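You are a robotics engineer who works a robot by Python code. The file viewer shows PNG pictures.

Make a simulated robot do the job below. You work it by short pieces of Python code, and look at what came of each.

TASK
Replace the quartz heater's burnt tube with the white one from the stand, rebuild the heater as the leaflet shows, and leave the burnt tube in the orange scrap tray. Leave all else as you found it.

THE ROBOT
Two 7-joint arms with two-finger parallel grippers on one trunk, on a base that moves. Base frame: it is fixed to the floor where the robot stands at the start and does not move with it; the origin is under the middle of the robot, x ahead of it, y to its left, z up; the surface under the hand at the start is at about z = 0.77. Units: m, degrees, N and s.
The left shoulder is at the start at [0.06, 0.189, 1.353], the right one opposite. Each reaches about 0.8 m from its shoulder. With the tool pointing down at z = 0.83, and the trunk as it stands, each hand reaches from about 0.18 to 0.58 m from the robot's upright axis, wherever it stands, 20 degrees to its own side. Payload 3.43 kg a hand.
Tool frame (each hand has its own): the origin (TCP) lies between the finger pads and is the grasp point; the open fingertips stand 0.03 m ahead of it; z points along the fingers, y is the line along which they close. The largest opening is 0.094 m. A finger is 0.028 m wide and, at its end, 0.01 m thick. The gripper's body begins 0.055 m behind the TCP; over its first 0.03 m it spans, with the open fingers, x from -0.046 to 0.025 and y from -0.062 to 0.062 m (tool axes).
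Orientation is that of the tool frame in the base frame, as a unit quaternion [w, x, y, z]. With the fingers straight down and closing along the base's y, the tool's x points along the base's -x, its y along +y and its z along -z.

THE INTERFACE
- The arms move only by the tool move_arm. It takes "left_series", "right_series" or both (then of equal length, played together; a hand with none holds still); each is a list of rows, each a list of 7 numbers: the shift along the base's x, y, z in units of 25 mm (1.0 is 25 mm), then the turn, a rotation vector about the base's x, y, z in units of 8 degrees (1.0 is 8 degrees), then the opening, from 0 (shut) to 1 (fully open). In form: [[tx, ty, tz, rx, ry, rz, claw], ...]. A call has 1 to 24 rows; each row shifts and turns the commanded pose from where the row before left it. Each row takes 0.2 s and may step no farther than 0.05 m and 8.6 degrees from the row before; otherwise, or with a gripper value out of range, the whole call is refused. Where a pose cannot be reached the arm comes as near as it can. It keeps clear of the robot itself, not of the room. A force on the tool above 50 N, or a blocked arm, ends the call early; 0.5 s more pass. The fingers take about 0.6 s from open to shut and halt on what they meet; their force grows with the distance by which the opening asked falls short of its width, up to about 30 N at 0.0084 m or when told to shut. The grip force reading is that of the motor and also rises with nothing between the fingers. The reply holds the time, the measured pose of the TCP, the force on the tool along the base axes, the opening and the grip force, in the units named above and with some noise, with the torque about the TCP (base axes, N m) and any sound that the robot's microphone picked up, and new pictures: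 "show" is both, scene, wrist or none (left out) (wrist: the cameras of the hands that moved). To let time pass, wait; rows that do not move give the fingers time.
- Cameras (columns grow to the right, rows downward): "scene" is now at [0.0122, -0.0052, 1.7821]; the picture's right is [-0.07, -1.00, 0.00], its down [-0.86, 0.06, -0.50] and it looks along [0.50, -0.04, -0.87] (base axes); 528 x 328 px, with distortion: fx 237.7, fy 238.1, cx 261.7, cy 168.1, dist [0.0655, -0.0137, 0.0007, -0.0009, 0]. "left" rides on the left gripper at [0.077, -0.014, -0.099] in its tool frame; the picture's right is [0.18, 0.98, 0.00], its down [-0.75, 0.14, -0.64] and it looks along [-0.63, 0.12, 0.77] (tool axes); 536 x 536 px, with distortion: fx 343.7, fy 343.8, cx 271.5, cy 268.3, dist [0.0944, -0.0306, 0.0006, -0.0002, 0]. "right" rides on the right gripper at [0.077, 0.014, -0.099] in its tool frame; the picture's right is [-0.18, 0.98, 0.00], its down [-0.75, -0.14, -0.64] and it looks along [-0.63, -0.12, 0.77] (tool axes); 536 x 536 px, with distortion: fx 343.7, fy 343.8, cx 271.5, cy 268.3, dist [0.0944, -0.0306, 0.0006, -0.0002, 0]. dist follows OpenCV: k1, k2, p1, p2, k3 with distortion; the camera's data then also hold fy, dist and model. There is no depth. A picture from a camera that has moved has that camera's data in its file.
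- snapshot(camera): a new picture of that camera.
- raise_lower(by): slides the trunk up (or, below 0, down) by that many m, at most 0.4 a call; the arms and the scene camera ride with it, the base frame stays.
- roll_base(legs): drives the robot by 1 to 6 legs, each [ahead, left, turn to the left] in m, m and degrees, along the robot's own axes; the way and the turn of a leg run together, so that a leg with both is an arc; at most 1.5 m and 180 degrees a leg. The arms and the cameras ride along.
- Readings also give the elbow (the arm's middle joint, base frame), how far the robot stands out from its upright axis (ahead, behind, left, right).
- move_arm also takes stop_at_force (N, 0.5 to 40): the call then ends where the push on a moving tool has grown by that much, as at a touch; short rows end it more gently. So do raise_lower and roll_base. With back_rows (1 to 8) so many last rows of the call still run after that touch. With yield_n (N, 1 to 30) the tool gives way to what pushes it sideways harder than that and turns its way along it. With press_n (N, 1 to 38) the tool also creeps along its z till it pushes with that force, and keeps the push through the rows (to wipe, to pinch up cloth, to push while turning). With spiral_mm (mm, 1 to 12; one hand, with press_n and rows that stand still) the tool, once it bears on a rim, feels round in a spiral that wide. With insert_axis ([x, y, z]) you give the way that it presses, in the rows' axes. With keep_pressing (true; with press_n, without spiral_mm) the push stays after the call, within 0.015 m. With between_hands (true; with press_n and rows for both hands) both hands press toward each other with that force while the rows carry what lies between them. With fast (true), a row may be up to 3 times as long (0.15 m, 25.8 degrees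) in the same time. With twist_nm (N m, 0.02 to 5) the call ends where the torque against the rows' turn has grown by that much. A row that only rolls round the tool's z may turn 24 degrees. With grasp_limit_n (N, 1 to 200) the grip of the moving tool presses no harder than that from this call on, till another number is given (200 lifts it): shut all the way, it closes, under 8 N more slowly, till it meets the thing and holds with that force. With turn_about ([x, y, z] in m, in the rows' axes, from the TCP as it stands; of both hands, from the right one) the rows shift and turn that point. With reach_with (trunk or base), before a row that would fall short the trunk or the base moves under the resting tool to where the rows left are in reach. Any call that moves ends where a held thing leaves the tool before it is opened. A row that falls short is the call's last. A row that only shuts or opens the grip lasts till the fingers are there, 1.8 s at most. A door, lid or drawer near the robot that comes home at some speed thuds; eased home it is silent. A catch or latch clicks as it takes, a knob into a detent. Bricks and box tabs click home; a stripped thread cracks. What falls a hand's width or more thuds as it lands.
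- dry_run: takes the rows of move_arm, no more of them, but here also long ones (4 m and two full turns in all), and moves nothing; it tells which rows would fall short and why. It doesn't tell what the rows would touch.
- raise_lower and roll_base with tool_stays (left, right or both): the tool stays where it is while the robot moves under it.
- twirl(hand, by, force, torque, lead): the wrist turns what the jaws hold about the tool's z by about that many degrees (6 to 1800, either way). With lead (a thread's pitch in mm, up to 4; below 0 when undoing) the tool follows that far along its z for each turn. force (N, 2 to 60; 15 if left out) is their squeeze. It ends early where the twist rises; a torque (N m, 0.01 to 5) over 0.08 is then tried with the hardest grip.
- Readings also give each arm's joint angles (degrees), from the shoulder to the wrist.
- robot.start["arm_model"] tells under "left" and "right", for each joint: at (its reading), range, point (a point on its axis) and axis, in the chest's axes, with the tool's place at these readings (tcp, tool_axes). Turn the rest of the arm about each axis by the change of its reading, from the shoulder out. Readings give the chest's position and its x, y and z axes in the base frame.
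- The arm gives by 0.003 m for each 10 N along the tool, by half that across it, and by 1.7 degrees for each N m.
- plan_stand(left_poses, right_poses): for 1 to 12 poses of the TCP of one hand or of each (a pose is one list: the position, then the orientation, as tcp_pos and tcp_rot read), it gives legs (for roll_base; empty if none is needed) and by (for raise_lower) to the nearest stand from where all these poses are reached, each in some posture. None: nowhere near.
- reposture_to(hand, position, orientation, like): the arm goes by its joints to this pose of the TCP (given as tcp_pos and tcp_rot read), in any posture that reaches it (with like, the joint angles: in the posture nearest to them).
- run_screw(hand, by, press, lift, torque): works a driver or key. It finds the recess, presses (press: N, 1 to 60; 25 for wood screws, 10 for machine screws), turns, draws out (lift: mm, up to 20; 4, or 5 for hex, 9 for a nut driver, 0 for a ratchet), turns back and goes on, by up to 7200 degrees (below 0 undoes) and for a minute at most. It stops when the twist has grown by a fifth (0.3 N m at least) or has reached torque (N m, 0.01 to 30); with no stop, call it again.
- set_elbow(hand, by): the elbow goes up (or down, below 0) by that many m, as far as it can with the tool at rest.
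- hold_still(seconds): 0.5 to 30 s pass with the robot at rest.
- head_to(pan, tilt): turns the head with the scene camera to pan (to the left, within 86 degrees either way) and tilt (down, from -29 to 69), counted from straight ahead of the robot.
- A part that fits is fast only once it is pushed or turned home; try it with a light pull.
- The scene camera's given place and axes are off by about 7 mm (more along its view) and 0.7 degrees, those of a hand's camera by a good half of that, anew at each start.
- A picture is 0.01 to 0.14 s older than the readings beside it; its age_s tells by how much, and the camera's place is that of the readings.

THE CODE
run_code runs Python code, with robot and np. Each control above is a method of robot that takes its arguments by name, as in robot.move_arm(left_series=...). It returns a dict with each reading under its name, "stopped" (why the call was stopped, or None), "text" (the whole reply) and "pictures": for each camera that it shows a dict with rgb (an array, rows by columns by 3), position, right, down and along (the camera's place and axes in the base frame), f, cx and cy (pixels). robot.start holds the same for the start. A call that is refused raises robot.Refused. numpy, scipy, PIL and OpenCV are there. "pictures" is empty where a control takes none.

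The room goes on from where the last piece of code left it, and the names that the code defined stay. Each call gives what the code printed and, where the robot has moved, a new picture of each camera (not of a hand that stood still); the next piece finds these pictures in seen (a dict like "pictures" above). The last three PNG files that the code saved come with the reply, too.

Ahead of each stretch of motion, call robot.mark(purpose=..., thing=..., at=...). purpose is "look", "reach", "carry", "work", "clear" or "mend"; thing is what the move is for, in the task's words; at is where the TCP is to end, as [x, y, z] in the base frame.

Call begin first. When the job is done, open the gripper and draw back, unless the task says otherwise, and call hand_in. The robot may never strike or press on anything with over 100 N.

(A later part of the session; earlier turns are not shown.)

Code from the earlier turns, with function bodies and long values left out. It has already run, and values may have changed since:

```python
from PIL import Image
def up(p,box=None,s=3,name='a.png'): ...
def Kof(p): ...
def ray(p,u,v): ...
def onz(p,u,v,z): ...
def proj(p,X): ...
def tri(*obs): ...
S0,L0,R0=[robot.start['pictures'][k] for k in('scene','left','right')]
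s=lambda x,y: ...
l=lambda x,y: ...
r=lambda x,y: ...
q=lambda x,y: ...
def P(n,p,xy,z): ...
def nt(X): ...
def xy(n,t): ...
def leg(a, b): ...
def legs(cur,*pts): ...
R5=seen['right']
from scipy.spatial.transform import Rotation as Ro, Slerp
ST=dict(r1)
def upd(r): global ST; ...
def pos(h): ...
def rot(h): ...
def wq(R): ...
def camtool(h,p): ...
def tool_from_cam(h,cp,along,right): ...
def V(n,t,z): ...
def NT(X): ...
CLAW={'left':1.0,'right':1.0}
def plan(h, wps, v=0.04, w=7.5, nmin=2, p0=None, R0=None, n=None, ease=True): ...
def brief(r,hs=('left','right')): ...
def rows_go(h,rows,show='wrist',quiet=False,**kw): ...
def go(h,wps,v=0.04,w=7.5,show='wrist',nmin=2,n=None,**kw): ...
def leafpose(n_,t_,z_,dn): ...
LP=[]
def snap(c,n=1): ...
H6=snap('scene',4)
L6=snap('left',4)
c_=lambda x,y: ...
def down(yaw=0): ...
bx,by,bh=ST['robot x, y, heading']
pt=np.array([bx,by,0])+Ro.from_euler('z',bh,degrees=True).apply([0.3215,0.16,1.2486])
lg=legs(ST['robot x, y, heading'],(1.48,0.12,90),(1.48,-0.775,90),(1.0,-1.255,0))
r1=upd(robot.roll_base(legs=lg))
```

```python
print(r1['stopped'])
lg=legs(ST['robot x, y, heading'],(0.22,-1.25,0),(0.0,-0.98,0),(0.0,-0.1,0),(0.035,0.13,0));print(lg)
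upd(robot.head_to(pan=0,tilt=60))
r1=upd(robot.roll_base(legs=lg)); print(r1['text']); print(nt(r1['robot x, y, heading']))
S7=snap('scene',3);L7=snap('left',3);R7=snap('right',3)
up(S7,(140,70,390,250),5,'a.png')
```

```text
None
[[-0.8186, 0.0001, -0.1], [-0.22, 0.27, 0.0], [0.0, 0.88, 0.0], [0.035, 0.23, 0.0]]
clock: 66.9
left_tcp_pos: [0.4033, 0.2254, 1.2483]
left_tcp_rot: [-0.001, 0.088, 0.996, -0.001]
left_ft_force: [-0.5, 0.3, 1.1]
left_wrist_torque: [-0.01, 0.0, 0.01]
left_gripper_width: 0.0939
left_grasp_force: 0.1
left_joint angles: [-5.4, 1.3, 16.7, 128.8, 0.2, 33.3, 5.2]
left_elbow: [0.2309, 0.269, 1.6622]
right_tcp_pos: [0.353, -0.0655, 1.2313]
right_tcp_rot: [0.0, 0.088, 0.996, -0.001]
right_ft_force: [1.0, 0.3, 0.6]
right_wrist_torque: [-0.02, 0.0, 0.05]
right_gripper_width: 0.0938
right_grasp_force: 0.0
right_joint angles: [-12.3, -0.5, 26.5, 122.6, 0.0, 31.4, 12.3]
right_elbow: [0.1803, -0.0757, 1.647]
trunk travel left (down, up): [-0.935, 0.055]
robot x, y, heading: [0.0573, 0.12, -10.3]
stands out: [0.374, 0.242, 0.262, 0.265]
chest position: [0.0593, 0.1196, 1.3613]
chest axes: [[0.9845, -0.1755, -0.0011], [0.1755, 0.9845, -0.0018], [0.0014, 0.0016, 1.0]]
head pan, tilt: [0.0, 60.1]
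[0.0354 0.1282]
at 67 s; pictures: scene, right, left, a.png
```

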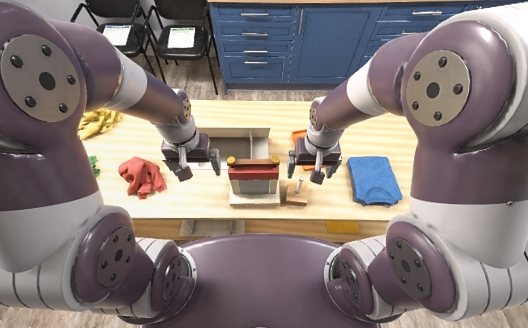

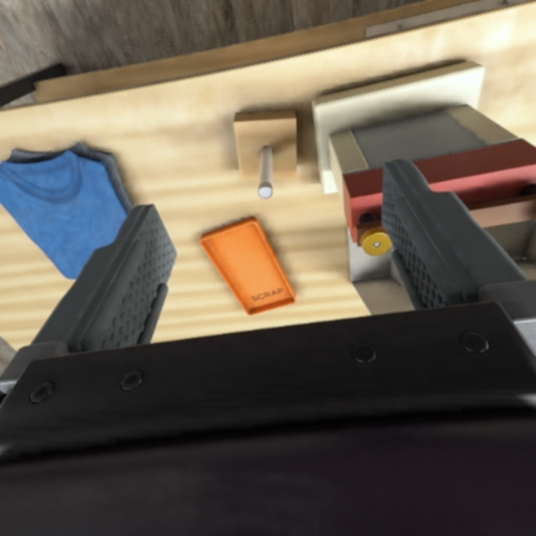

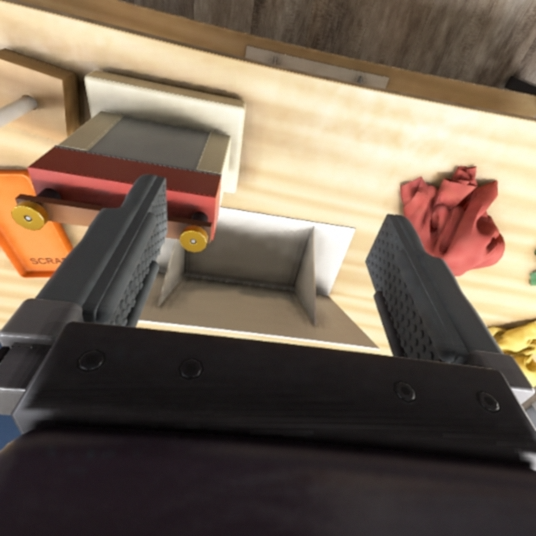

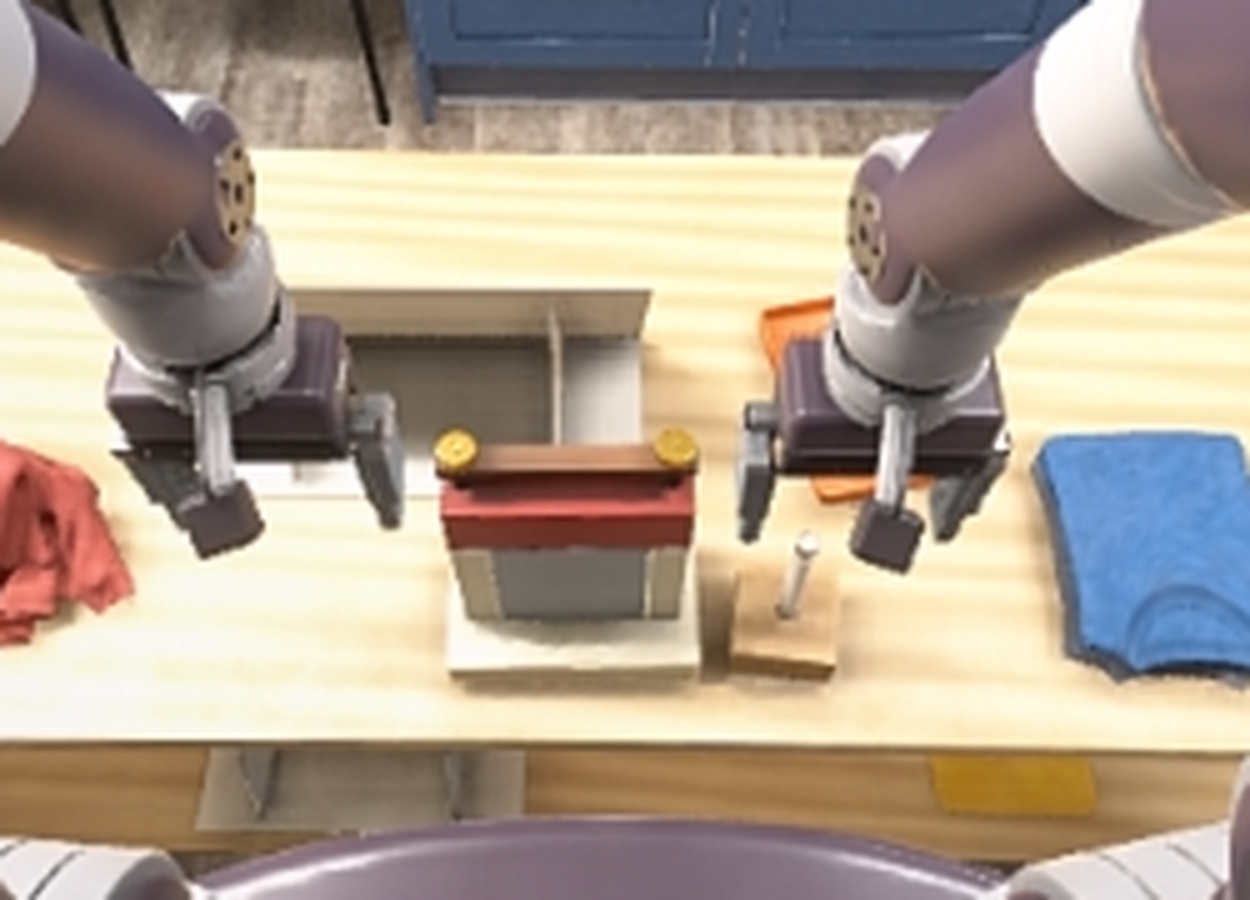

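```python
from PIL import ImageDraw
def zoom(p,box,s_=6,name=None,pts=None,step=10,lines=None):
    x0,y0,x1,y1=[int(round(b)) for b in box]
    im=Image.fromarray(p['rgb']).crop((x0,y0,x1,y1)).resize((int((x1-x0)*s_),int((y1-y0)*s_)),Image.BICUBIC)
    d=ImageDraw.Draw(im); f=lambda u,v:((u-x0+.5)*s_,(v-y0+.5)*s_)
    for u in range(-(-x0//step)*step,x1,step):
        x=f(u,0)[0]; d.line([(x,0),(x,8)],fill=(0,255,0)); d.text((x+2,8),str(u),fill=(0,255,0))
    for v in range(-(-y0//step)*step,y1,step):
        y=f(0,v)[1]; d.line([(0,y),(8,y)],fill=(0,255,0)); d.text((10,y-5),str(v),fill=(0,255,0))
    if pts is not None:
        for u,v in pts:
            x,y=f(u,v); d.line([(x-5,y),(x+5,y)],fill=(0,255,255)); d.line([(x,y-5),(x,y+5)],fill=(0,255,255))
    if lines is not None:
        for ln in lines: d.line([f(u,v) for u,v in ln],fill=(0,255,255))
    if name: im.save(name)
    return im
def mosaic(ims,name,cols=None):
    cols=cols or len(ims); w=max(i.width for i in ims);h=max(i.height for i in ims);rows=-(-len(ims)//cols)
    M=Image.new('RGB',(w*cols,h*rows))
    for k,i in enumerate(ims): M.paste(i,((k%cols)*w,(k//cols)*h))
    M.save(name)
def dot(p,u,v,rad=4):
    # centroid of the grey rod end inside a yellow nut
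    a=p['rgb'].astype(float); b=a[...,2]-0.3*a[...,0]
    for _ in range(3):
        Y,X=np.mgrid[:b.shape[0],:b.shape[1]]; m=(X-u)**2+(Y-v)**2<=rad**2
        w=np.clip(b-np.percentile(b[m],40),0,None)*m; u,v=(w*X).sum()/w.sum(),(w*Y).sum()/w.sum()
    return round(u,2),round(v,2)
a1=dot(L7,28,217);a2=dot(L7,193,241);a3=dot(R7,377,244);a4=dot(L0,241.3,295.3)
print(a1,a2,a3,a4)
mosaic([zoom(L7,(5,190,55,240),8,pts=[a1]),zoom(L7,(168,215,218,265),8,pts=[a2]),zoom(R7,(352,218,402,268),8,pts=[a3])],'a.png')
X,e=tri((L7,*a1),(R7,*a3));print('R',NT(X),e)
X,e=tri((L7,*a2),(L0,*a4));print('L',NT(X),e)
X,e=tri((L7,*a2),(L6,*c_(1288,90)));print('L',NT(X),e)
X,e=tri((L7,*a1),(L6,*c_(285,98)));print('R',NT(X),e)
X,e=tri((R7,*a3),(L6,*c_(285,98)));print('R',NT(X),e)
def toolpts(h,p,Q):
    return proj(p,pos(h)+rot(h).apply(np.array(Q,float)))
def fingerlines(h,p,w=None):
    w=ST[h+'_gripper_width'] if w is None else w
    out=[]
    for sg in(-1,1):
        y=sg*w/2
        out.append(toolpts(h,p,[[.014,y,-.03],[.014,y,.03],[-.014,y,.03],[-.014,y,-.03]]))
        out.append(toolpts(h,p,[[0,y,-.03],[0,y,.03]]))
        out.append(toolpts(h,p,[[-.014,y,0],[.014,y,0]]))
    return out
mosaic([zoom(L7,(60,160,190,340),5,lines=fingerlines('left',L7)),zoom(L7,(350,190,480,370),5,lines=fingerlines('left',L7))],'b.png')
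mosaic([zoom(R7,(60,185,190,365),5,lines=fingerlines('right',R7)),zoom(R7,(365,145,495,325),5,lines=fingerlines('right',R7))],'c.png')
```

```text
(np.float64(27.67), np.float64(217.82)) (np.float64(192.72), np.float64(240.9)) (np.float64(376.25), np.float64(243.93)) (np.float64(241.13), np.float64(295.39))
R [0.506  0.0783 1.0464] [0.0016, 0.0016]
L [0.4975 0.2373 1.0557] [0.0005, 0.0005]
L [0.4981 0.2347 1.0567] [0.0024, 0.0024]
R [0.5028 0.0812 1.0556] [0.0023, 0.0023]
R [0.4958 0.076  1.0568] [0.0002, 0.0002]
at 67 s; pictures: a.png, b.png, c.png
```

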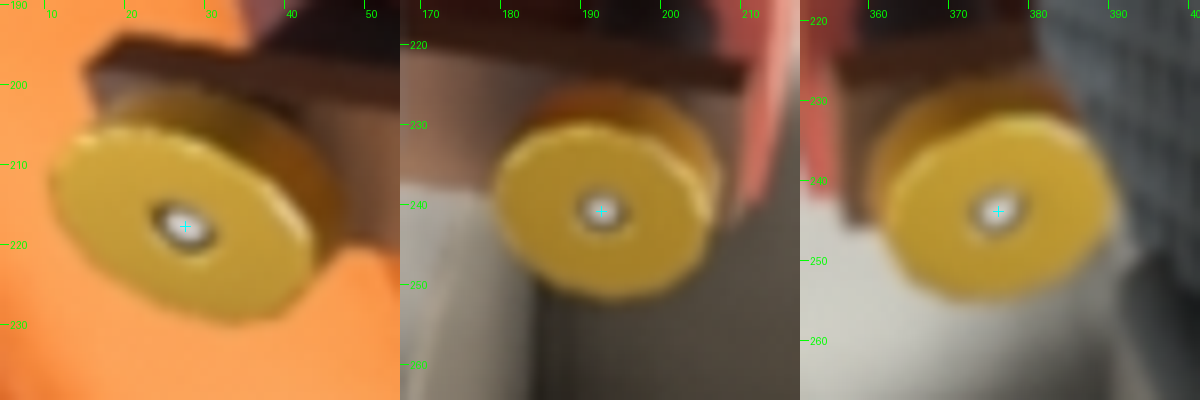

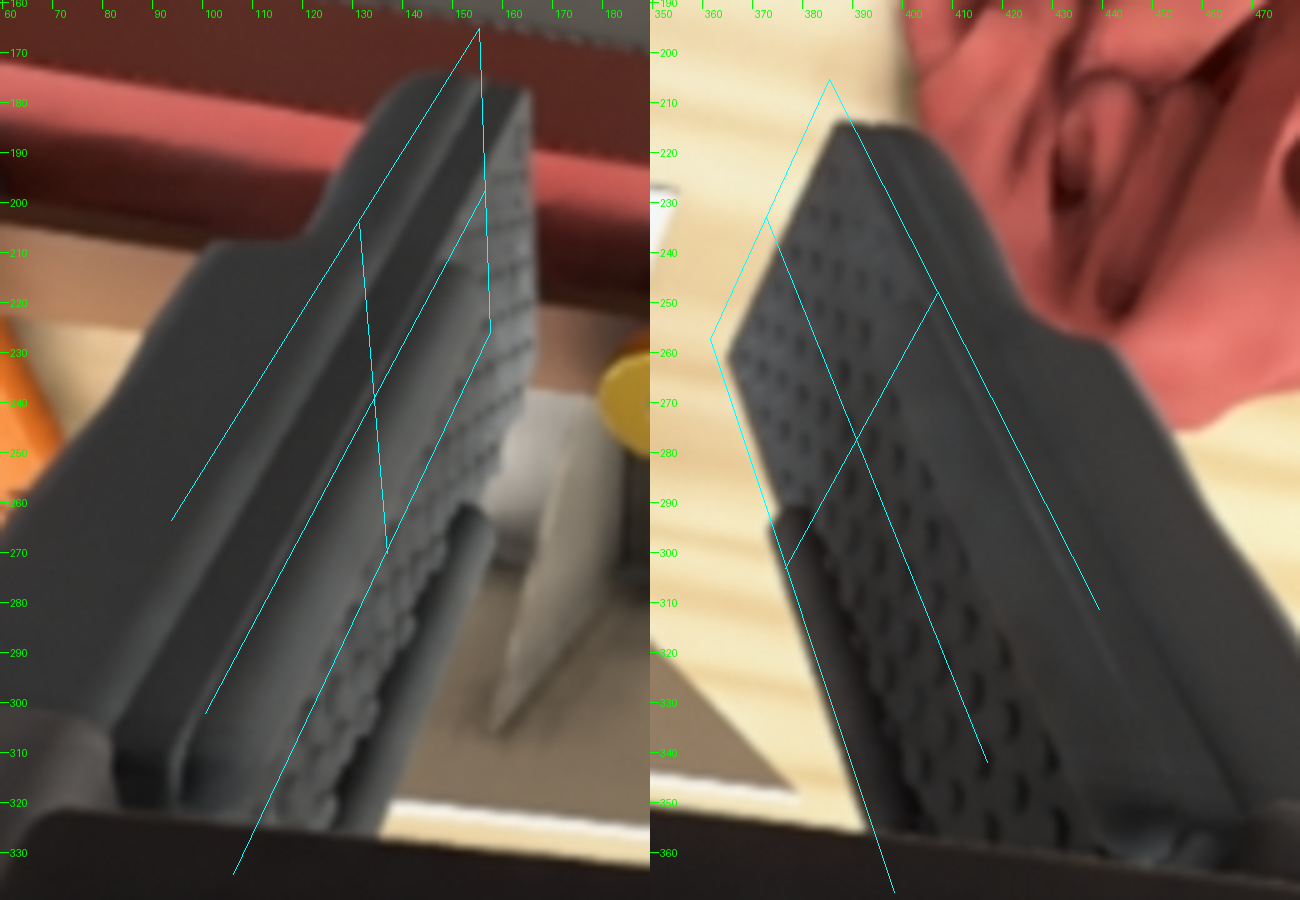

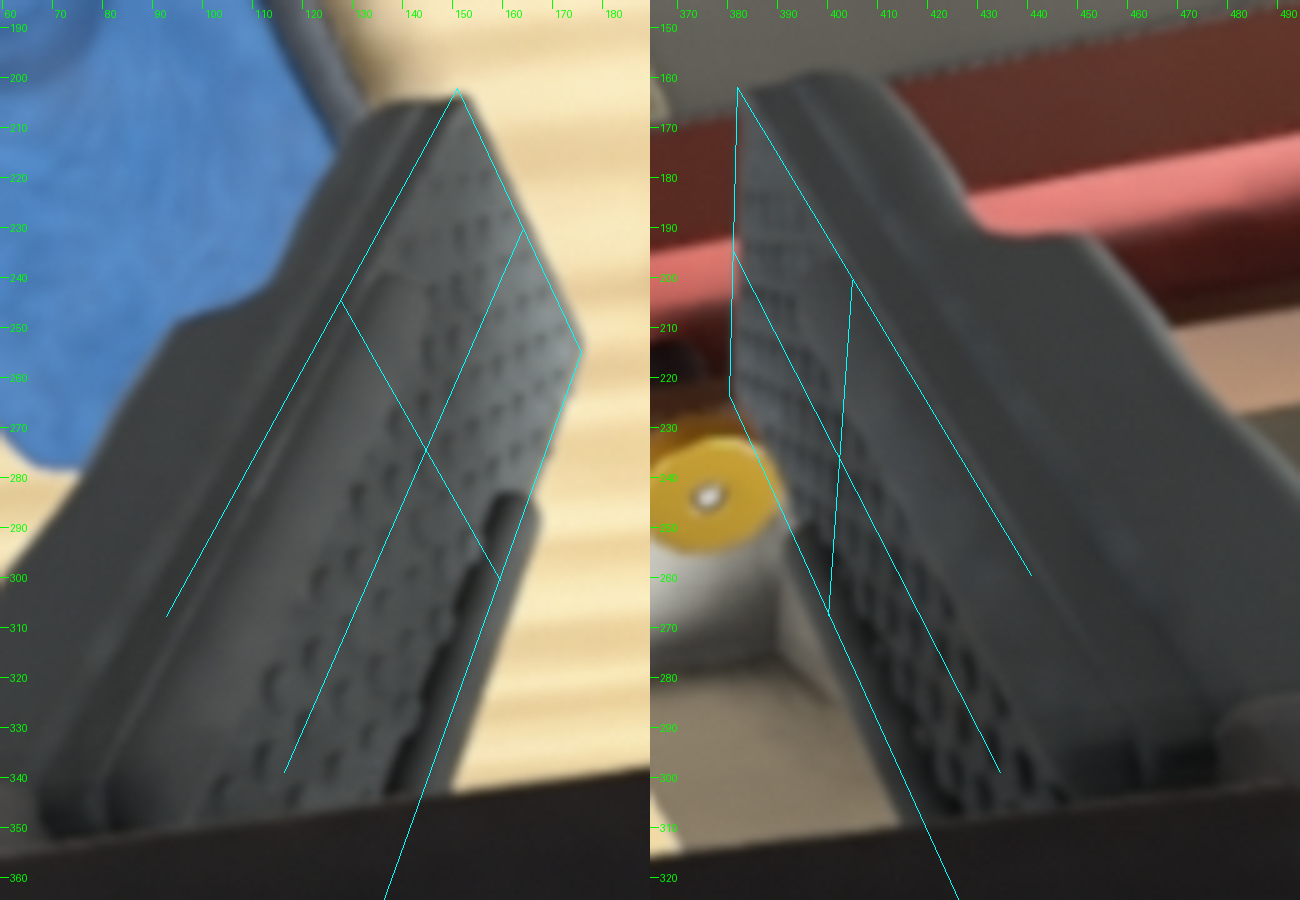

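```python
acc={'left':[], 'right':[]}
for i in range(6):
    for h in acc:
        r_=robot.snapshot(camera=h)
        if i==0 and h=='left': print(r_.keys())
        if h+'_tcp_pos' in r_:
            upd(r_); acc[h].append((*camtool(h,r_['pictures'][h]),pos(h)))
for h in acc:
    if acc[h]:
        print(h,np.mean([a[0] for a in acc[h]],0),np.mean([a[1] for a in acc[h]],0),np.std([a[1] for a in acc[h]],0),np.std([a[2] for a in acc[h]],0))
def bright(p,g=2.2):
    q_=dict(p); q_['rgb']=(255*(p['rgb']/255.)**(1/g)).astype(np.uint8); return q_
mosaic([zoom(bright(L7),(u-20,v-20,u+20,v+20),8) for u,v in[(91,360),(191,368),(405,391),(489,401)]]+[zoom(bright(R7),(u-20,v-20,u+20,v+20),8) for u,v in[(41,392),(132,380),(364,352),(474,342)]],'a.png',4)
mosaic([zoom(LP[1],(u-15,v-15,u+15,v+15),10,step=5) for u,v in[(165,178),(167,231),(387,214),(365,261)]]+[zoom(R5,(u-15,v-15,u+15,v+15),10,step=5) for u,v in[(153,203),(176,254),(383,162),(380,219)]],'b.png',4)
```

```text
dict_keys(['stopped', 'text', 'taken', 'pictures'])
at 67 s; pictures: a.png, b.png
```

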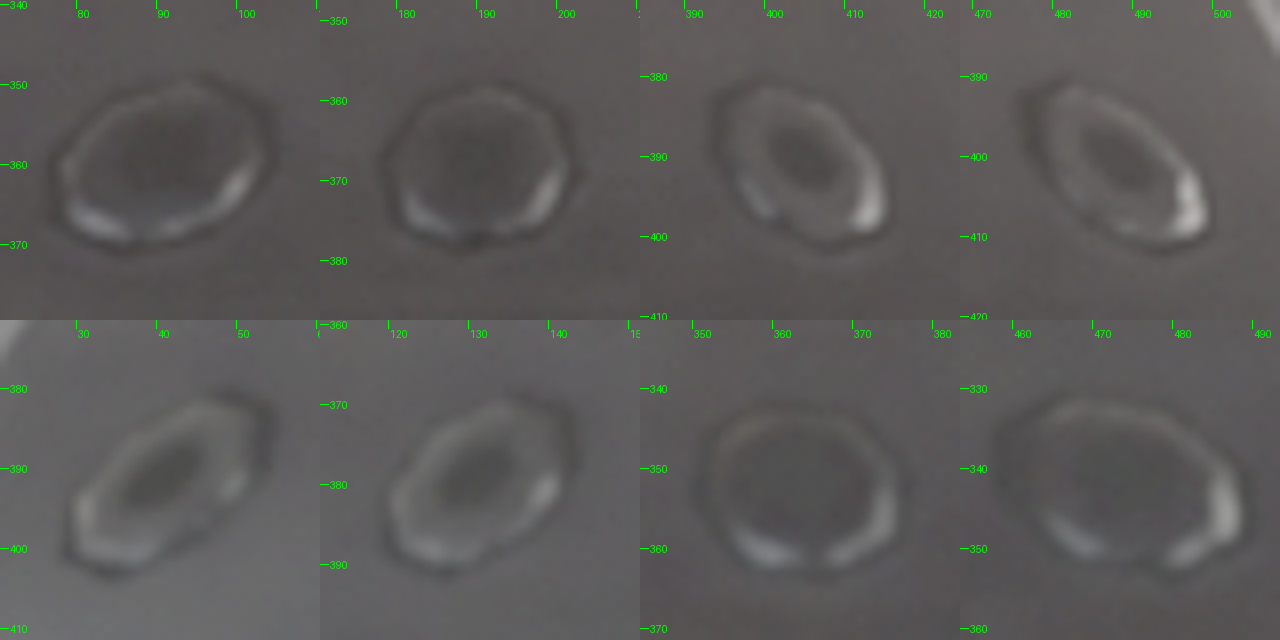

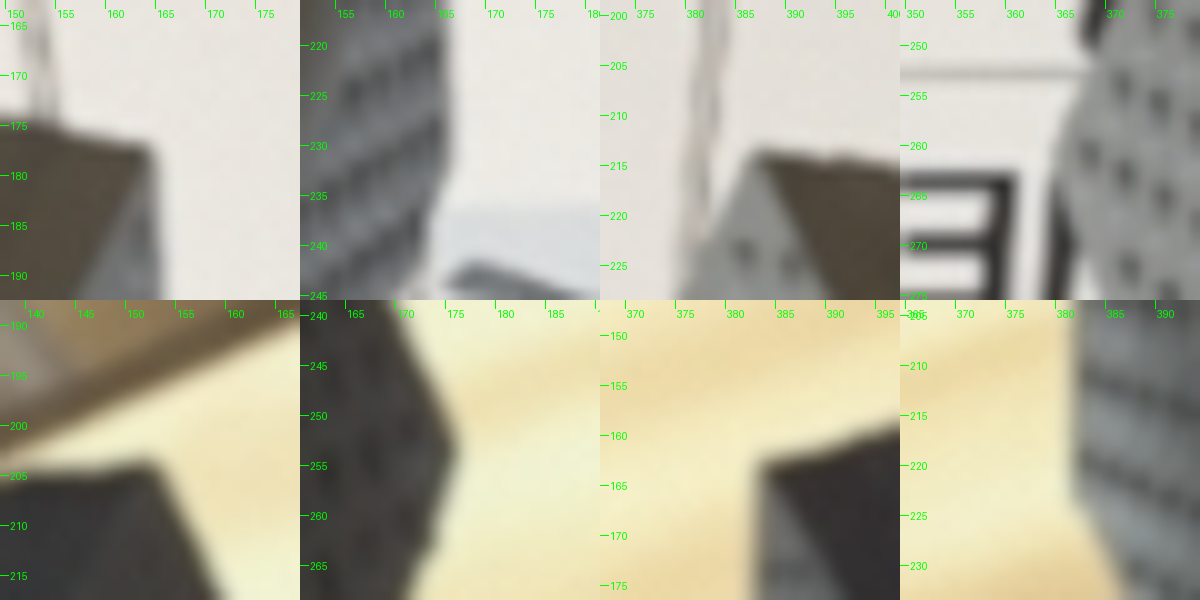

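```python
from scipy.optimize import least_squares
def nomR(sg):
    a=np.array([-0.6315,sg*0.1185,0.7662]);a/=np.linalg.norm(a)
    rr=np.array([sg*0.1841,0.9829,0]);rr-=a*(rr@a);rr/=np.linalg.norm(rr)
    return np.stack([rr,np.cross(a,rr),a],1)
NOM={'left':(nomR(1),np.array([0.077,-0.0142,-0.0995])),'right':(nomR(-1),np.array([0.077,0.0142,-0.0995]))}
print(camtool('left',L7),camtool('right',R7))
DL={'left':np.zeros(6),'right':np.zeros(6),'scene':np.zeros(6)}
def cal(p,h,d=None):
    d=DL[h] if d is None else d
    C=np.stack([p['right'],p['down'],p['along']],1); U,_,Vt=np.linalg.svd(C); C=U@Vt
    C2=C@Ro.from_rotvec(d[3:]).as_matrix(); q_=dict(p)
    q_['position']=np.array(p['position'])+C@d[:3]; q_['right'],q_['down'],q_['along']=C2.T
    return q_
def toolcam(h):
    q_=dict(L7); C,o=NOM[h]; q_['position']=o; q_['right'],q_['down'],q_['along']=C.T; return q_
TC={h:toolcam(h) for h in NOM}
tipobs={'left':[(165.0,177.0),(166.9,231.3),(386.9,213.4),(364.6,260.8)],'right':[(153.2,203.2),(176.5,253.0),(383.0,162.6),(381.5,222.3)]}
boltobs={'left':[(90.8,359.8),(190.9,368.3),(405.4,391.0),(489.3,401.3)],'right':[(40.5,391.3),(131.3,379.6),(364.3,352.0),(474.2,341.4)]}
def tubedot(p,u,v):
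    a=p['rgb'].astype(float); b=a[...,2]-0.85*a[...,0]; Y,X=np.mgrid[:b.shape[0],:b.shape[1]]
    m=((X-u)**2+(Y-v)**2<=100)&(a[...,2]>170)&(b>25); return X[m].mean(),Y[m].mean()
b1=tubedot(L0,39,165);b2=tubedot(R0,303,202);b3=tubedot(R7,265,192);print(b1,b2,b3)
OBS={'nutL':[(L0,'left',a4,.5),(L7,'left',a2,.4),(L6,'left',c_(1288,90),1.0)],
     'nutR':[(L7,'left',a1,.5),(R7,'right',a3,.4),(L6,'left',c_(285,98),1.0)],
     'tube':[(L0,'left',b1,.7),(R0,'right',b2,.7),(R7,'right',b3,.7)]}
PRI={}
W={'nutL':V(.498,.235,1.056),'nutR':V(.498,.078,1.056),'tube':V(.488,-.03,.93)}
def BA(verbose=True):
    names=list(OBS); W0=np.concatenate([W[k] if k in W else tri(*[(cal(p,h),*uv) for p,h,uv,_ in OBS[k]])[0] for k in names])
    def res(x,parts=False):
        D={'left':x[:6],'right':x[6:12]}; a,zt,dw,bx_,bz,y1,y2=x[12:19]; out={}
        out['prior']=np.r_[x[:3]/.0025,x[3:6]/.005,x[6:9]/.0025,x[9:12]/.005,(a-.0135)/.001,(zt-.03)/.001,dw/.0007]
        y=.047+dw
        for h in D:
            c=cal(TC[h],h,D[h])
            out['tip'+h]=((proj(c,[[a,-y,zt],[-a,-y,zt],[a,y,zt],[-a,y,zt]])-tipobs[h])/.5).ravel()
            out['bolt'+h]=((proj(c,[[bx_,-y2,bz],[bx_,-y1,bz],[bx_,y1,bz],[bx_,y2,bz]])-boltobs[h])/.7).ravel()
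        for i,k in enumerate(names):
            X=x[19+3*i:22+3*i]
            out[k]=np.concatenate([(proj(cal(p,h,D[h]),X)[0]-uv)/sg for p,h,uv,sg in OBS[k]]+([PRI[k](X)] if k in PRI else []))
        return out if parts else np.concatenate(list(out.values()))
    x0=np.r_[DL['left'],DL['right'],.0135,.03,0,.025,-.06,.02,.04,W0]
    sol=least_squares(res,x0,x_scale=.001,diff_step=None); x=sol.x
    sd=np.sqrt(np.diag(np.linalg.inv(sol.jac.T@sol.jac)))
    DL['left'],DL['right']=x[:6].copy(),x[6:12].copy()
    for i,k in enumerate(names): W[k]=x[19+3*i:22+3*i].copy()
    print('DL',x[:6]*1e3,x[6:12]*1e3,'geo',x[12:19],'rms',np.sqrt(np.mean(sol.fun**2)))
    for i,k in enumerate(names): print(k,NT(W[k]),'sd',sd[19+3*i:22+3*i]*1e3)
    if verbose:
        for k,v in res(x,True).items(): print(k,v.round(1))
BA()
```

```text
(array([[ 0.1846, -0.7539, -0.6305],
       [ 0.9828,  0.1425,  0.1174],
       [ 0.0014, -0.6413,  0.7672]]), array([ 0.0771, -0.0132, -0.0985])) (array([[-0.1839, -0.755 , -0.6294],
       [ 0.983 , -0.1407, -0.1185],
       [ 0.0009, -0.6403,  0.768 ]]), array([ 0.0751,  0.0155, -0.0985]))
(np.float64(38.44761904761905), np.float64(166.22857142857143)) (np.float64(303.15384615384613), np.float64(201.34065934065933)) (np.float64(264.68), np.float64(191.52))
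DL [-1.2327 -3.1835 -4.2123 -0.9742 -2.5962  3.7688] [ 0.3567  1.2799  0.9524  4.4065  4.1776 -0.0824] geo [ 0.0134  0.03    0.0001  0.0244 -0.0632  0.021   0.0383] rms 0.4905854919860618
nutL [0.4952 0.2338 1.0547] sd [0.9843 0.4876 1.6781]
nutR [0.4985 0.0783 1.0534] sd [0.8913 0.4432 1.4263]
tube [ 0.4783 -0.0309  0.9431] sd [1.5921 0.9466 2.7769]
prior [-0.5 -1.3 -1.7 -0.2 -0.5  0.8  0.1  0.5  0.4  0.9  0.8 -0.  -0.1 -0.
  0.1]
tipleft [ 0.6 -0.6 -0.6  0.8 -0.  -0.1  0.3  0. ]
boltleft [-0.  -0.6  0.  -0.4  0.1  0.4 -0.3  0.6]
tipright [ 0.1 -0.4  0.1  0.6  0.3  1.  -0.4 -1.2]
boltright [ 0.   0.2 -0.1 -0.3 -0.2  0.1  0.1  0.1]
nutL [-0.2 -0.3  0.2  0.1  0.   0.3]
nutR [-0.4  0.5  0.2 -0.3 -0.  -0.9]
tube [ 0.1 -0.1  0.1  0.2 -0.2 -0.1]
at 67 s; pictures: none, as the robot has not moved
```

```python
robot.mark(purpose='reach',thing='left thumb nut',at=(W['nutL']+[0,0,0.02]).tolist())
tg=W['nutL']+[0,0,0.052]
r_=go('left',[(tg+[-0.01,0,0.05],down(0),0.6),(tg,down(0),0.47)])
L8=snap('left',2);R8=snap('right',2);S8=snap('scene',2)
print(pos('left')-tg, np.degrees((rot('left')*down(0).inv()).as_rotvec()))
u=proj(cal(L8,'left'),W['nutL'])[0];print(u)
zoom(L8,(130,60,410,340),4,'a.png',pts=[u],step=20)
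```

```text
left nt [0.4948 0.2333 1.106 ] F [0.0, 0.9, 0.9] T [-0.02, -0.01, -0.01] w 0.0439 g 0.1 J [-11.8, 38.5, 18.9, 95.2, -0.5, 27.2, 12.6]
 * left joints allow a turn about the tool's z of : [180.0, -160.0]
[-0.0005 -0.0004 -0.0007] [ 0.2183 -0.1344  0.23  ]
[274.4999 200.9238]
at 69 s; pictures: scene, left, a.png
```

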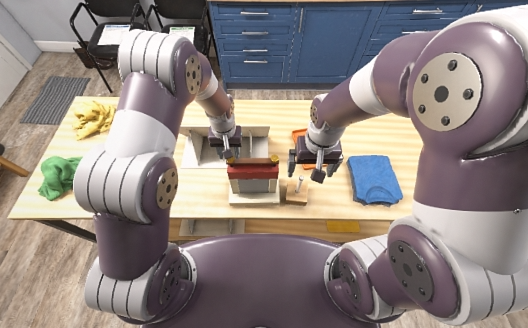

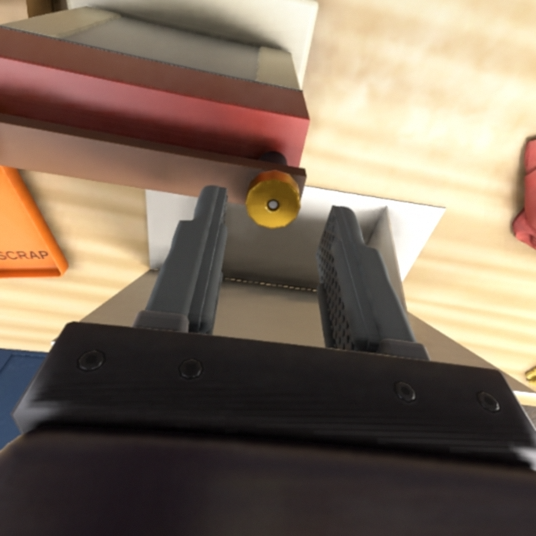

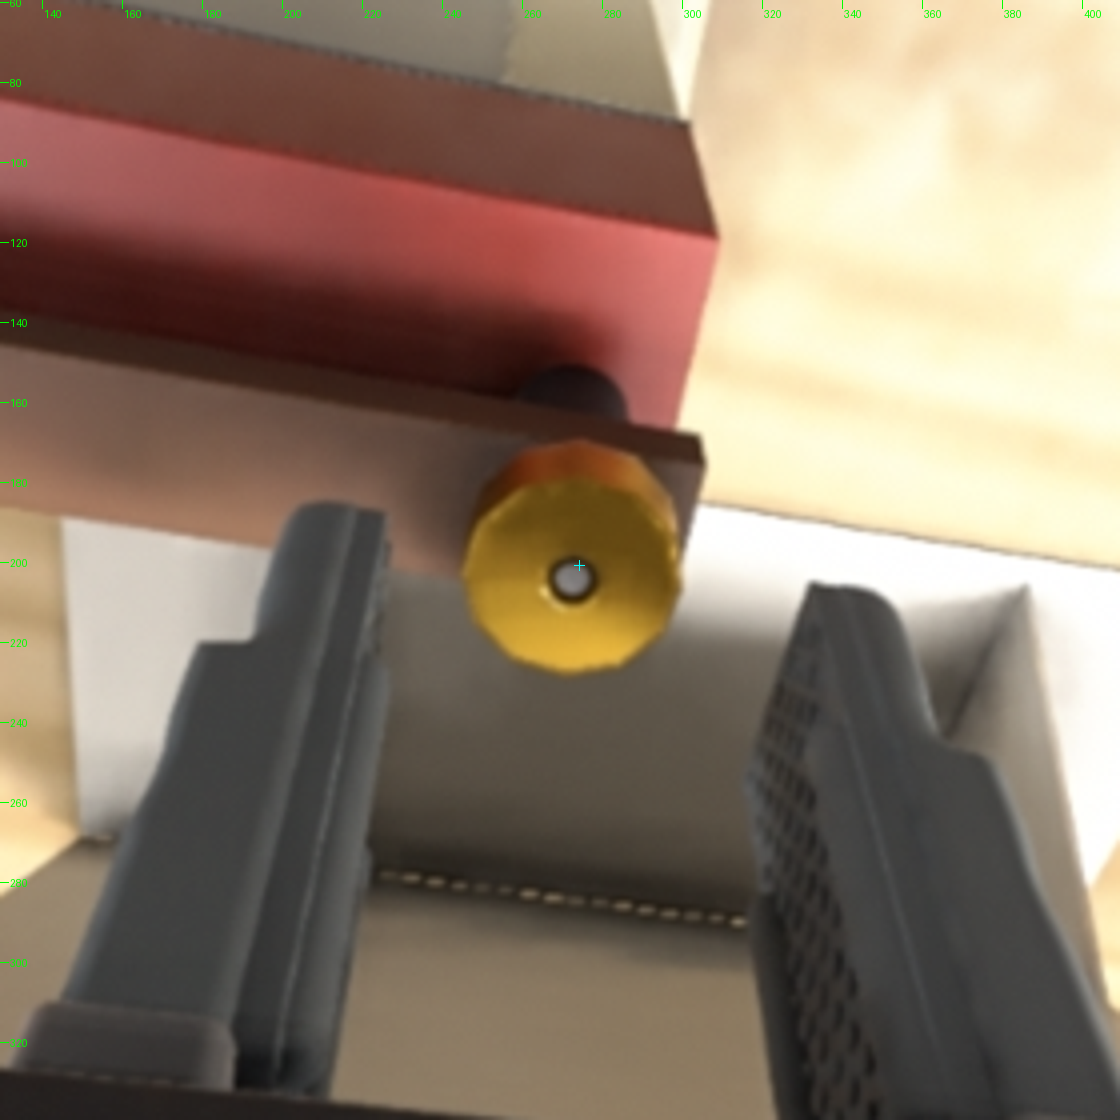

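```python
ps=[robot.snapshot(camera='left')['pictures']['left'] for _ in range(6)]
print(np.array([p['position'] for p in ps]),np.array([p['along'] for p in ps]))
print(camtool('left',L8))
a5=dot(L8,272.5,204.2,6);print(a5)
OBS={'nutL':[(L0,'left',a4,1.0),(L7,'left',a2,.8),(L6,'left',c_(1288,90),1.2),(L8,'left',a5,.6)],
     'nutR':[(L7,'left',a1,1.0),(R7,'right',a3,.8),(R8,'right',dot(R8,376,244),.8),(L6,'left',c_(285,98),1.2)],
     'tube':[(L0,'left',b1,1.),(R0,'right',b2,1.),(R7,'right',b3,1.)]}
BA()
print(dot(R8,376,244),a3)
mosaic([zoom(L7,(170,180,240,250),8),zoom(L8,(235,80,335,230),5.6)],'a.png')
```

```text
[[0.4501 0.1419 1.2043]
 [0.4501 0.1419 1.2043]
 [0.4501 0.1419 1.2043]
 [0.4501 0.1419 1.2043]
 [0.4501 0.1419 1.2043]
 [0.4501 0.1419 1.2043]] [[ 0.6426  0.0106 -0.7662]
 [ 0.6426  0.0106 -0.7662]
 [ 0.6426  0.0106 -0.7662]
 [ 0.6426  0.0106 -0.7662]
 [ 0.6426  0.0106 -0.7662]
 [ 0.6426  0.0106 -0.7662]]
(array([[ 0.1838, -0.7545, -0.63  ],
       [ 0.9829,  0.1415,  0.1174],
       [ 0.0006, -0.6409,  0.7677]]), array([ 0.0764, -0.0139, -0.0985]))
(np.float64(272.62), np.float64(204.31))
DL [-1.1518 -3.4234 -4.9078 -3.1326 -3.0713  3.8768] [0.301  1.0401 0.2704 1.8704 4.4634 0.4003] geo [ 0.0135  0.0299  0.0002  0.0248 -0.0635  0.0211  0.0385] rms 0.5453893311484498
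nutL [0.4972 0.2333 1.0544] sd [1.0505 0.2934 1.8735]
nutR [0.4982 0.078  1.0541] sd [1.0742 0.5529 1.5027]
tube [ 0.4784 -0.0309  0.9442] sd [1.9668 1.2273 3.4925]
prior [-0.5 -1.4 -2.  -0.6 -0.6  0.8  0.1  0.4  0.1  0.4  0.9  0.1 -0.  -0.1
  0.3]
tipleft [ 0.5 -0.4 -0.6  0.9 -0.  -0.1  0.2  0. ]
boltleft [-0.  -0.5 -0.  -0.4  0.1  0.3 -0.2  0.5]
tipright [ 0.  -0.4  0.2  0.5  0.4  0.9 -0.4 -1.3]
boltright [ 0.1  0.3 -0.1 -0.3 -0.2  0.1  0.1  0.1]
nutL [-0.8  0.1 -0.2  1.1  0.5 -0.5  0.3 -0.4]
nutR [-0.5 -0.1 -0.4 -0.7  0.9  0.9  0.1 -0.8]
tube [ 0.   0.1  0.1  0.1 -0.2 -0.1]
(np.float64(378.22), np.float64(243.84)) (np.float64(376.25), np.float64(243.93))
at 69 s; pictures: a.png
```

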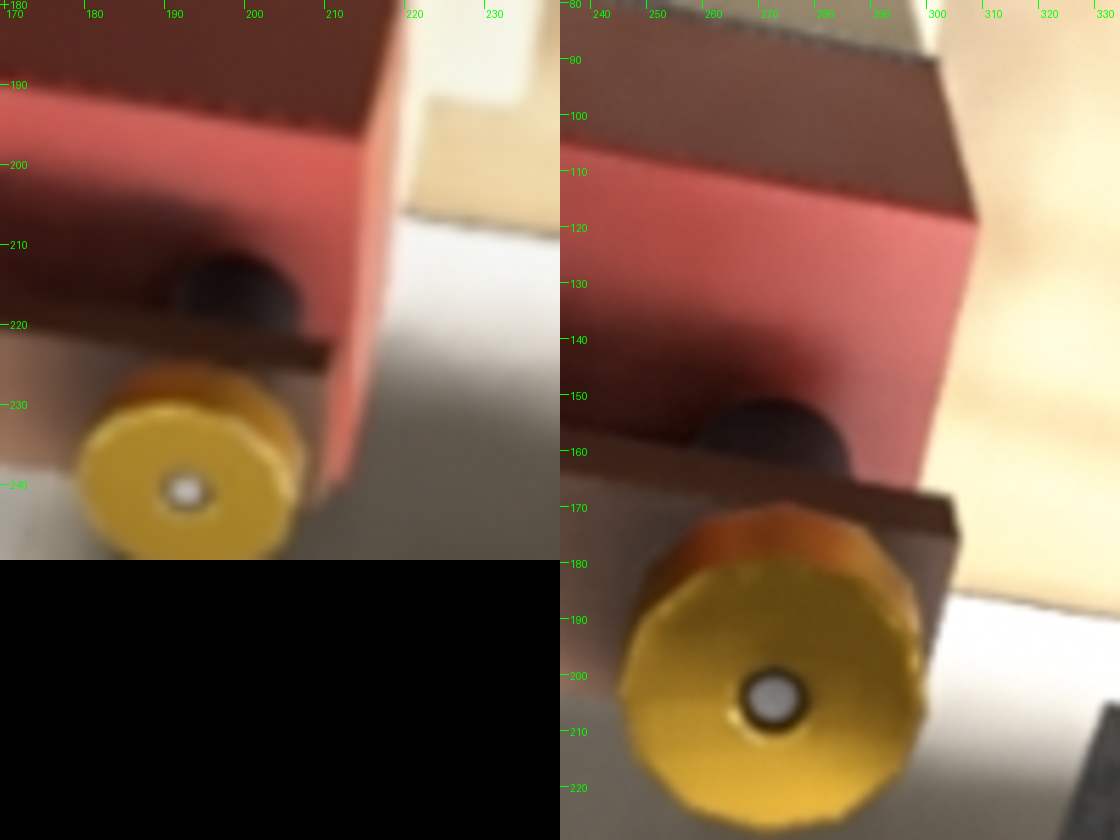

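```python
print(R7['position'],R8['position'],R7['along'],R8['along'])
for i in range(3):
    r_=upd(robot.hold_still(seconds=0.5))
    for h in('left','right'):
        p=robot.snapshot(camera=h)['pictures'][h]
        print(h,pos(h),ST[h+'_tcp_rot'],p['position'],p['along'],camtool(h,p)[1],dot(p,272.5,204.2,6) if h=='left' else dot(p,378,244),ST[h+'_ft_force'])
```

```text
[ 0.2818 -0.0369  1.3298] [ 0.2792 -0.04    1.3297] [ 0.5987 -0.2285 -0.7677] [ 0.5992 -0.2268 -0.7678]
left [0.5282 0.1429 1.106 ] [0.002, 0.086, 0.996, 0.002] [0.4501 0.1419 1.2042] [ 0.6436  0.01   -0.7653] [ 0.0764 -0.0139 -0.0985] (np.float64(272.86), np.float64(204.05)) [0.0, 0.4, 0.1]
right [ 0.3535 -0.0675  1.2306] [0.0, 0.088, 0.996, 0.0] [ 0.2797 -0.0402  1.3297] [ 0.5988 -0.2268 -0.7681] [ 0.0774  0.0139 -0.0991] (np.float64(378.37), np.float64(243.81)) [0.3, -0.8, -0.4]
left [0.5281 0.1429 1.1061] [0.002, 0.086, 0.996, 0.002] [0.45   0.1419 1.2042] [ 0.6436  0.0101 -0.7653] [ 0.0764 -0.0139 -0.0984] (np.float64(272.84), np.float64(204.11)) [0.4, -0.2, -0.6]
right [ 0.3534 -0.0675  1.2306] [0.0, 0.088, 0.996, 0.0] [ 0.2796 -0.0402  1.3297] [ 0.5989 -0.2267 -0.768 ] [ 0.0774  0.0139 -0.0991] (np.float64(378.33), np.float64(243.86)) [-0.9, 1.0, -0.1]
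left [0.528  0.1429 1.1061] [0.002, 0.086, 0.996, 0.002] [0.4499 0.142  1.2042] [ 0.6436  0.0101 -0.7653] [ 0.0764 -0.0138 -0.0984] (np.float64(272.8), np.float64(204.19)) [-0.5, 0.1, -0.4]
right [ 0.3533 -0.0675  1.2306] [0.0, 0.088, 0.996, 0.0] [ 0.2795 -0.0401  1.3297] [ 0.5989 -0.2268 -0.768 ] [ 0.0775  0.014  -0.0991] (np.float64(378.35), np.float64(243.91)) [-0.7, -0.4, -0.3]
at 70 s; pictures: scene
```

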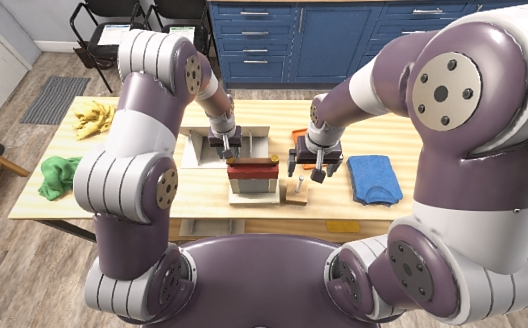

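```python
def fix(p,h,st=None):
    # camera pose rebuilt from the TCP reading, the nominal mount, in the raw (uncalibrated) form
    st=st or ST; w,x,y,z=st[h+'_tcp_rot']; R=Ro.from_quat([x,y,z,w]).as_matrix(); C,o=NOM[h]
    q_=dict(p); q_['raw']={k:np.array(p[k]) for k in('position','right','down','along')}
    q_['position']=np.array(st[h+'_tcp_pos'])+R@o; q_['right'],q_['down'],q_['along']=(R@C).T; q_['tcp']=np.array(st[h+'_tcp_pos']); q_['R']=R
    return q_
def cam(h,n=2): return cal(fix(snap(h,n),h),h)
L8f=fix(L8,'left');R8f=fix(R8,'right')
X=onz(cal(L8f,'left'),*a5,1.0544);print(NT(X))
def touch(h,d,dist,step=0.001,f=2.5,show='wrist',**kw):
    d=np.array(d,float);d/=np.linalg.norm(d);n=int(np.ceil(dist/step))
    return rows_go(h,[[*(d*dist/n/0.025).tolist(),0,0,0,CLAW[h]]]*n,show,stop_at_force=f,**kw)
r_=go('left',[([X[0],X[1],1.078],down(0),0.42)],v=0.015,show='none')
r_=touch('left',[0,0,-1],0.010)
L9=cam('left');u=dot(L9,*proj(L9,X)[0],7);print(u,NT(onz(L9,*u,1.0544)))
zoom(L9,(190,150,360,320),6,'a.png',pts=[u]);print(r_['text'])
```

```text
[0.4979 0.2333 1.0544]
left nt [0.4989 0.2315 1.0785] F [-0.2, -0.1, -0.6] T [-0.01, 0.04, -0.01] w 0.0393 g 0.0 J [-11.8, 42.9, 19.6, 92.2, 0.3, 25.5, 11.3]
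 * left joints allow a turn about the tool's z of : [180.0, -160.0]
STOPPED stopped in row 9 (left hand): the force on the tool changed by as much as was asked; the commanded pose now lies on the row's line, as far along as the tool got
left nt [0.4983 0.2321 1.0712] F [-0.2, 0.5, -0.1] T [-0.01, 0.03, 0.01] w 0.0393 g 0.1 J [-11.7, 43.7, 19.9, 91.9, 0.3, 24.7, 11.2]
 * left joints allow a turn about the tool's z of : [180.0, -160.0]
 * stopped in row 9 (left hand) : the force on the tool changed by as much as was asked; the commanded pose now lies on the row's line, as far along as the tool got
(np.float64(277.05), np.float64(238.72)) [0.4973 0.2329 1.0544]
clock: 73.8
left_tcp_pos: [0.5313, 0.1411, 1.0712]
left_tcp_rot: [-0.002, 0.09, 0.996, -0.001]
left_ft_force: [-0.2, 0.5, -0.1]
left_wrist_torque: [-0.01, 0.03, 0.01]
left_gripper_width: 0.0393
left_grasp_force: 0.1
left_joint angles: [-11.7, 43.7, 19.9, 91.9, 0.3, 24.7, 11.2]
left_elbow: [0.3955, 0.1955, 1.5091]
right_tcp_pos: [0.3534, -0.0676, 1.2306]
right_tcp_rot: [0.0, 0.088, 0.996, 0.0]
right_ft_force: [0.3, -0.2, -0.5]
right_wrist_torque: [0.0, 0.0, 0.01]
right_gripper_width: 0.0938
right_grasp_force: 0.0
right_joint angles: [-12.3, -1.6, 26.0, 122.6, 0.0, 33.1, 12.3]
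right_elbow: [0.1767, -0.0729, 1.6441]
left joints allow a turn about the tool's z of: [180.0, -160.0]
trunk travel left (down, up): [-0.927, 0.063]
robot x, y, heading: [0.0572, 0.1199, -10.3]
stands out: [0.512, 0.242, 0.266, 0.267]
chest position: [0.0583, 0.1178, 1.3542]
chest axes: [[0.9844, -0.1757, -0.0015], [0.1757, 0.9844, 0.0002], [0.0015, -0.0004, 1.0]]
head pan, tilt: [0.0, 60.1]
stopped in row 9 (left hand): the force on the tool changed by as much as was asked; the commanded pose now lies on the row's line, as far along as the tool got
at 74 s; pictures: scene, left, a.png
```

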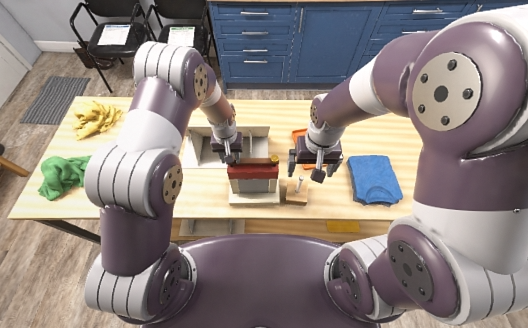

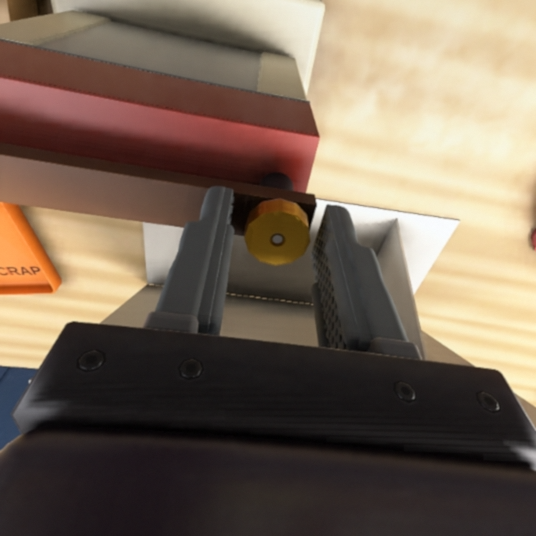

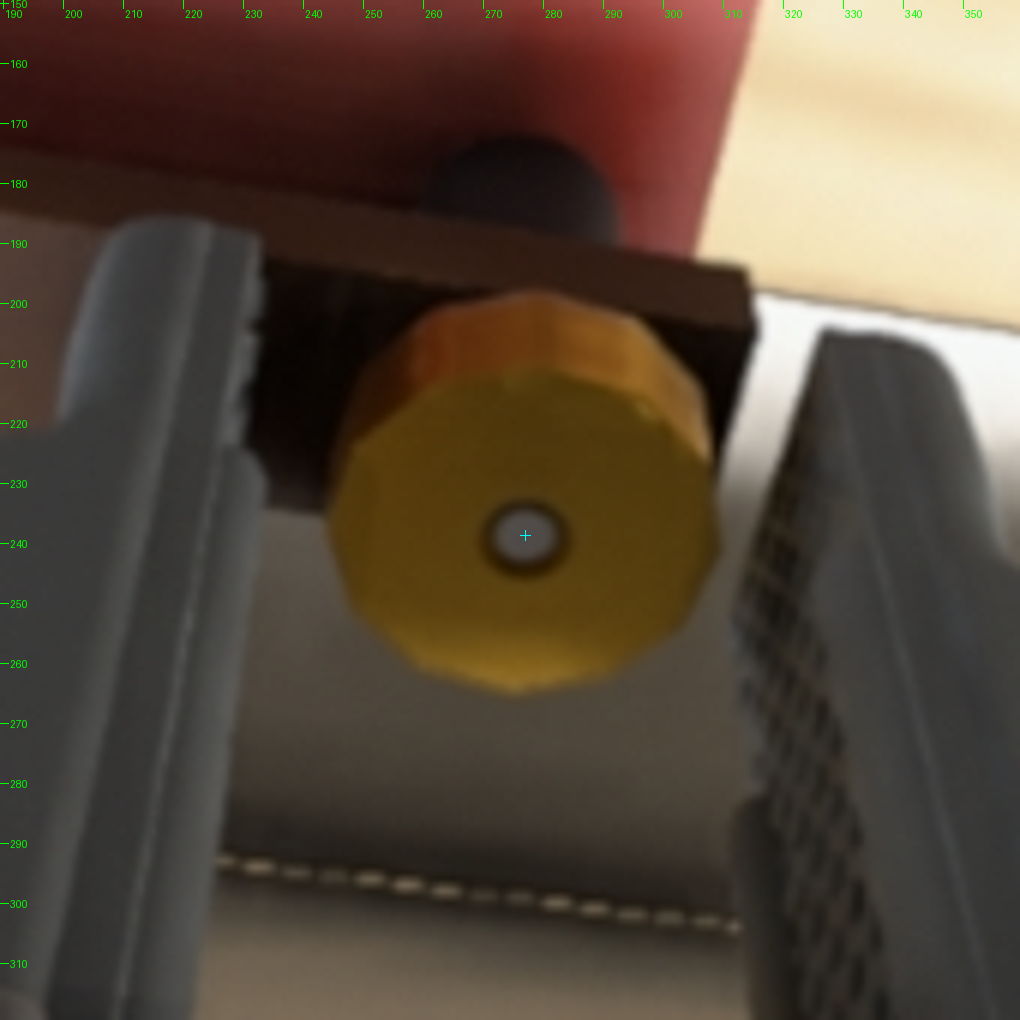

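```python
ZH=1.041
nL=V(0.4976,0.2329,1.0538)
robot.mark(purpose='work',thing='left thumb nut',at=[nL[0],nL[1],1.085])
r_=go('left',[([nL[0],nL[1],ZH+0.0318],down(0),0.35)],show='none')
r_=upd(robot.twirl(hand='left',by=-360,force=15,lead=-1.0));print(r_['text'])
L10=cam('left');zoom(L10,(190,150,360,320),6,'a.png')
```

```text
left nt [0.4982 0.2338 1.0732] F [-0.3, 0.6, 0.7] T [0.0, 0.01, 0.02] w 0.0333 g 0.1 J [-11.6, 43.0, 20.2, 92.6, 0.1, 23.9, 11.3]
 * left joints allow a turn about the tool's z of : [180.0, -160.0]
clock: 106.0
left_tcp_pos: [0.5308, 0.1421, 1.0745]
left_tcp_rot: [0.004, 0.088, 0.996, -0.005]
left_ft_force: [-0.5, 0.5, 0.2]
left_mean force: [-0.13, 0.31, -0.17]
left_wrist_torque: [-0.02, 0.02, 0.02]
left_gripper_width: 0.0422
left_grasp_force: 0.0
left_joint angles: [-11.5, 39.6, 26.2, 88.9, 0.9, 24.6, 10.5]
left_elbow: [0.3937, 0.1983, 1.5109]
right_tcp_pos: [0.3534, -0.0675, 1.2306]
right_tcp_rot: [0.0, 0.088, 0.996, 0.0]
right_ft_force: [-0.4, 0.1, 0.7]
right_mean force: [0.16, 0.04, 0.11]
right_wrist_torque: [-0.01, -0.02, 0.02]
right_gripper_width: 0.0938
right_grasp_force: 0.0
right_joint angles: [-12.3, -1.6, 26.0, 122.6, 0.0, 33.0, 12.3]
right_elbow: [0.1767, -0.0729, 1.6441]
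trunk travel left (down, up): [-0.927, 0.063]
robot x, y, heading: [0.0572, 0.1199, -10.3]
stands out: [0.508, 0.242, 0.266, 0.267]
chest position: [0.0583, 0.1178, 1.3542]
chest axes: [[0.9844, -0.1757, -0.0015], [0.1757, 0.9844, 0.0001], [0.0014, -0.0004, 1.0]]
head pan, tilt: [0.0, 60.1]
fingers rolled: -360.0
strokes: 4
at 106 s; pictures: scene, left, a.png
```

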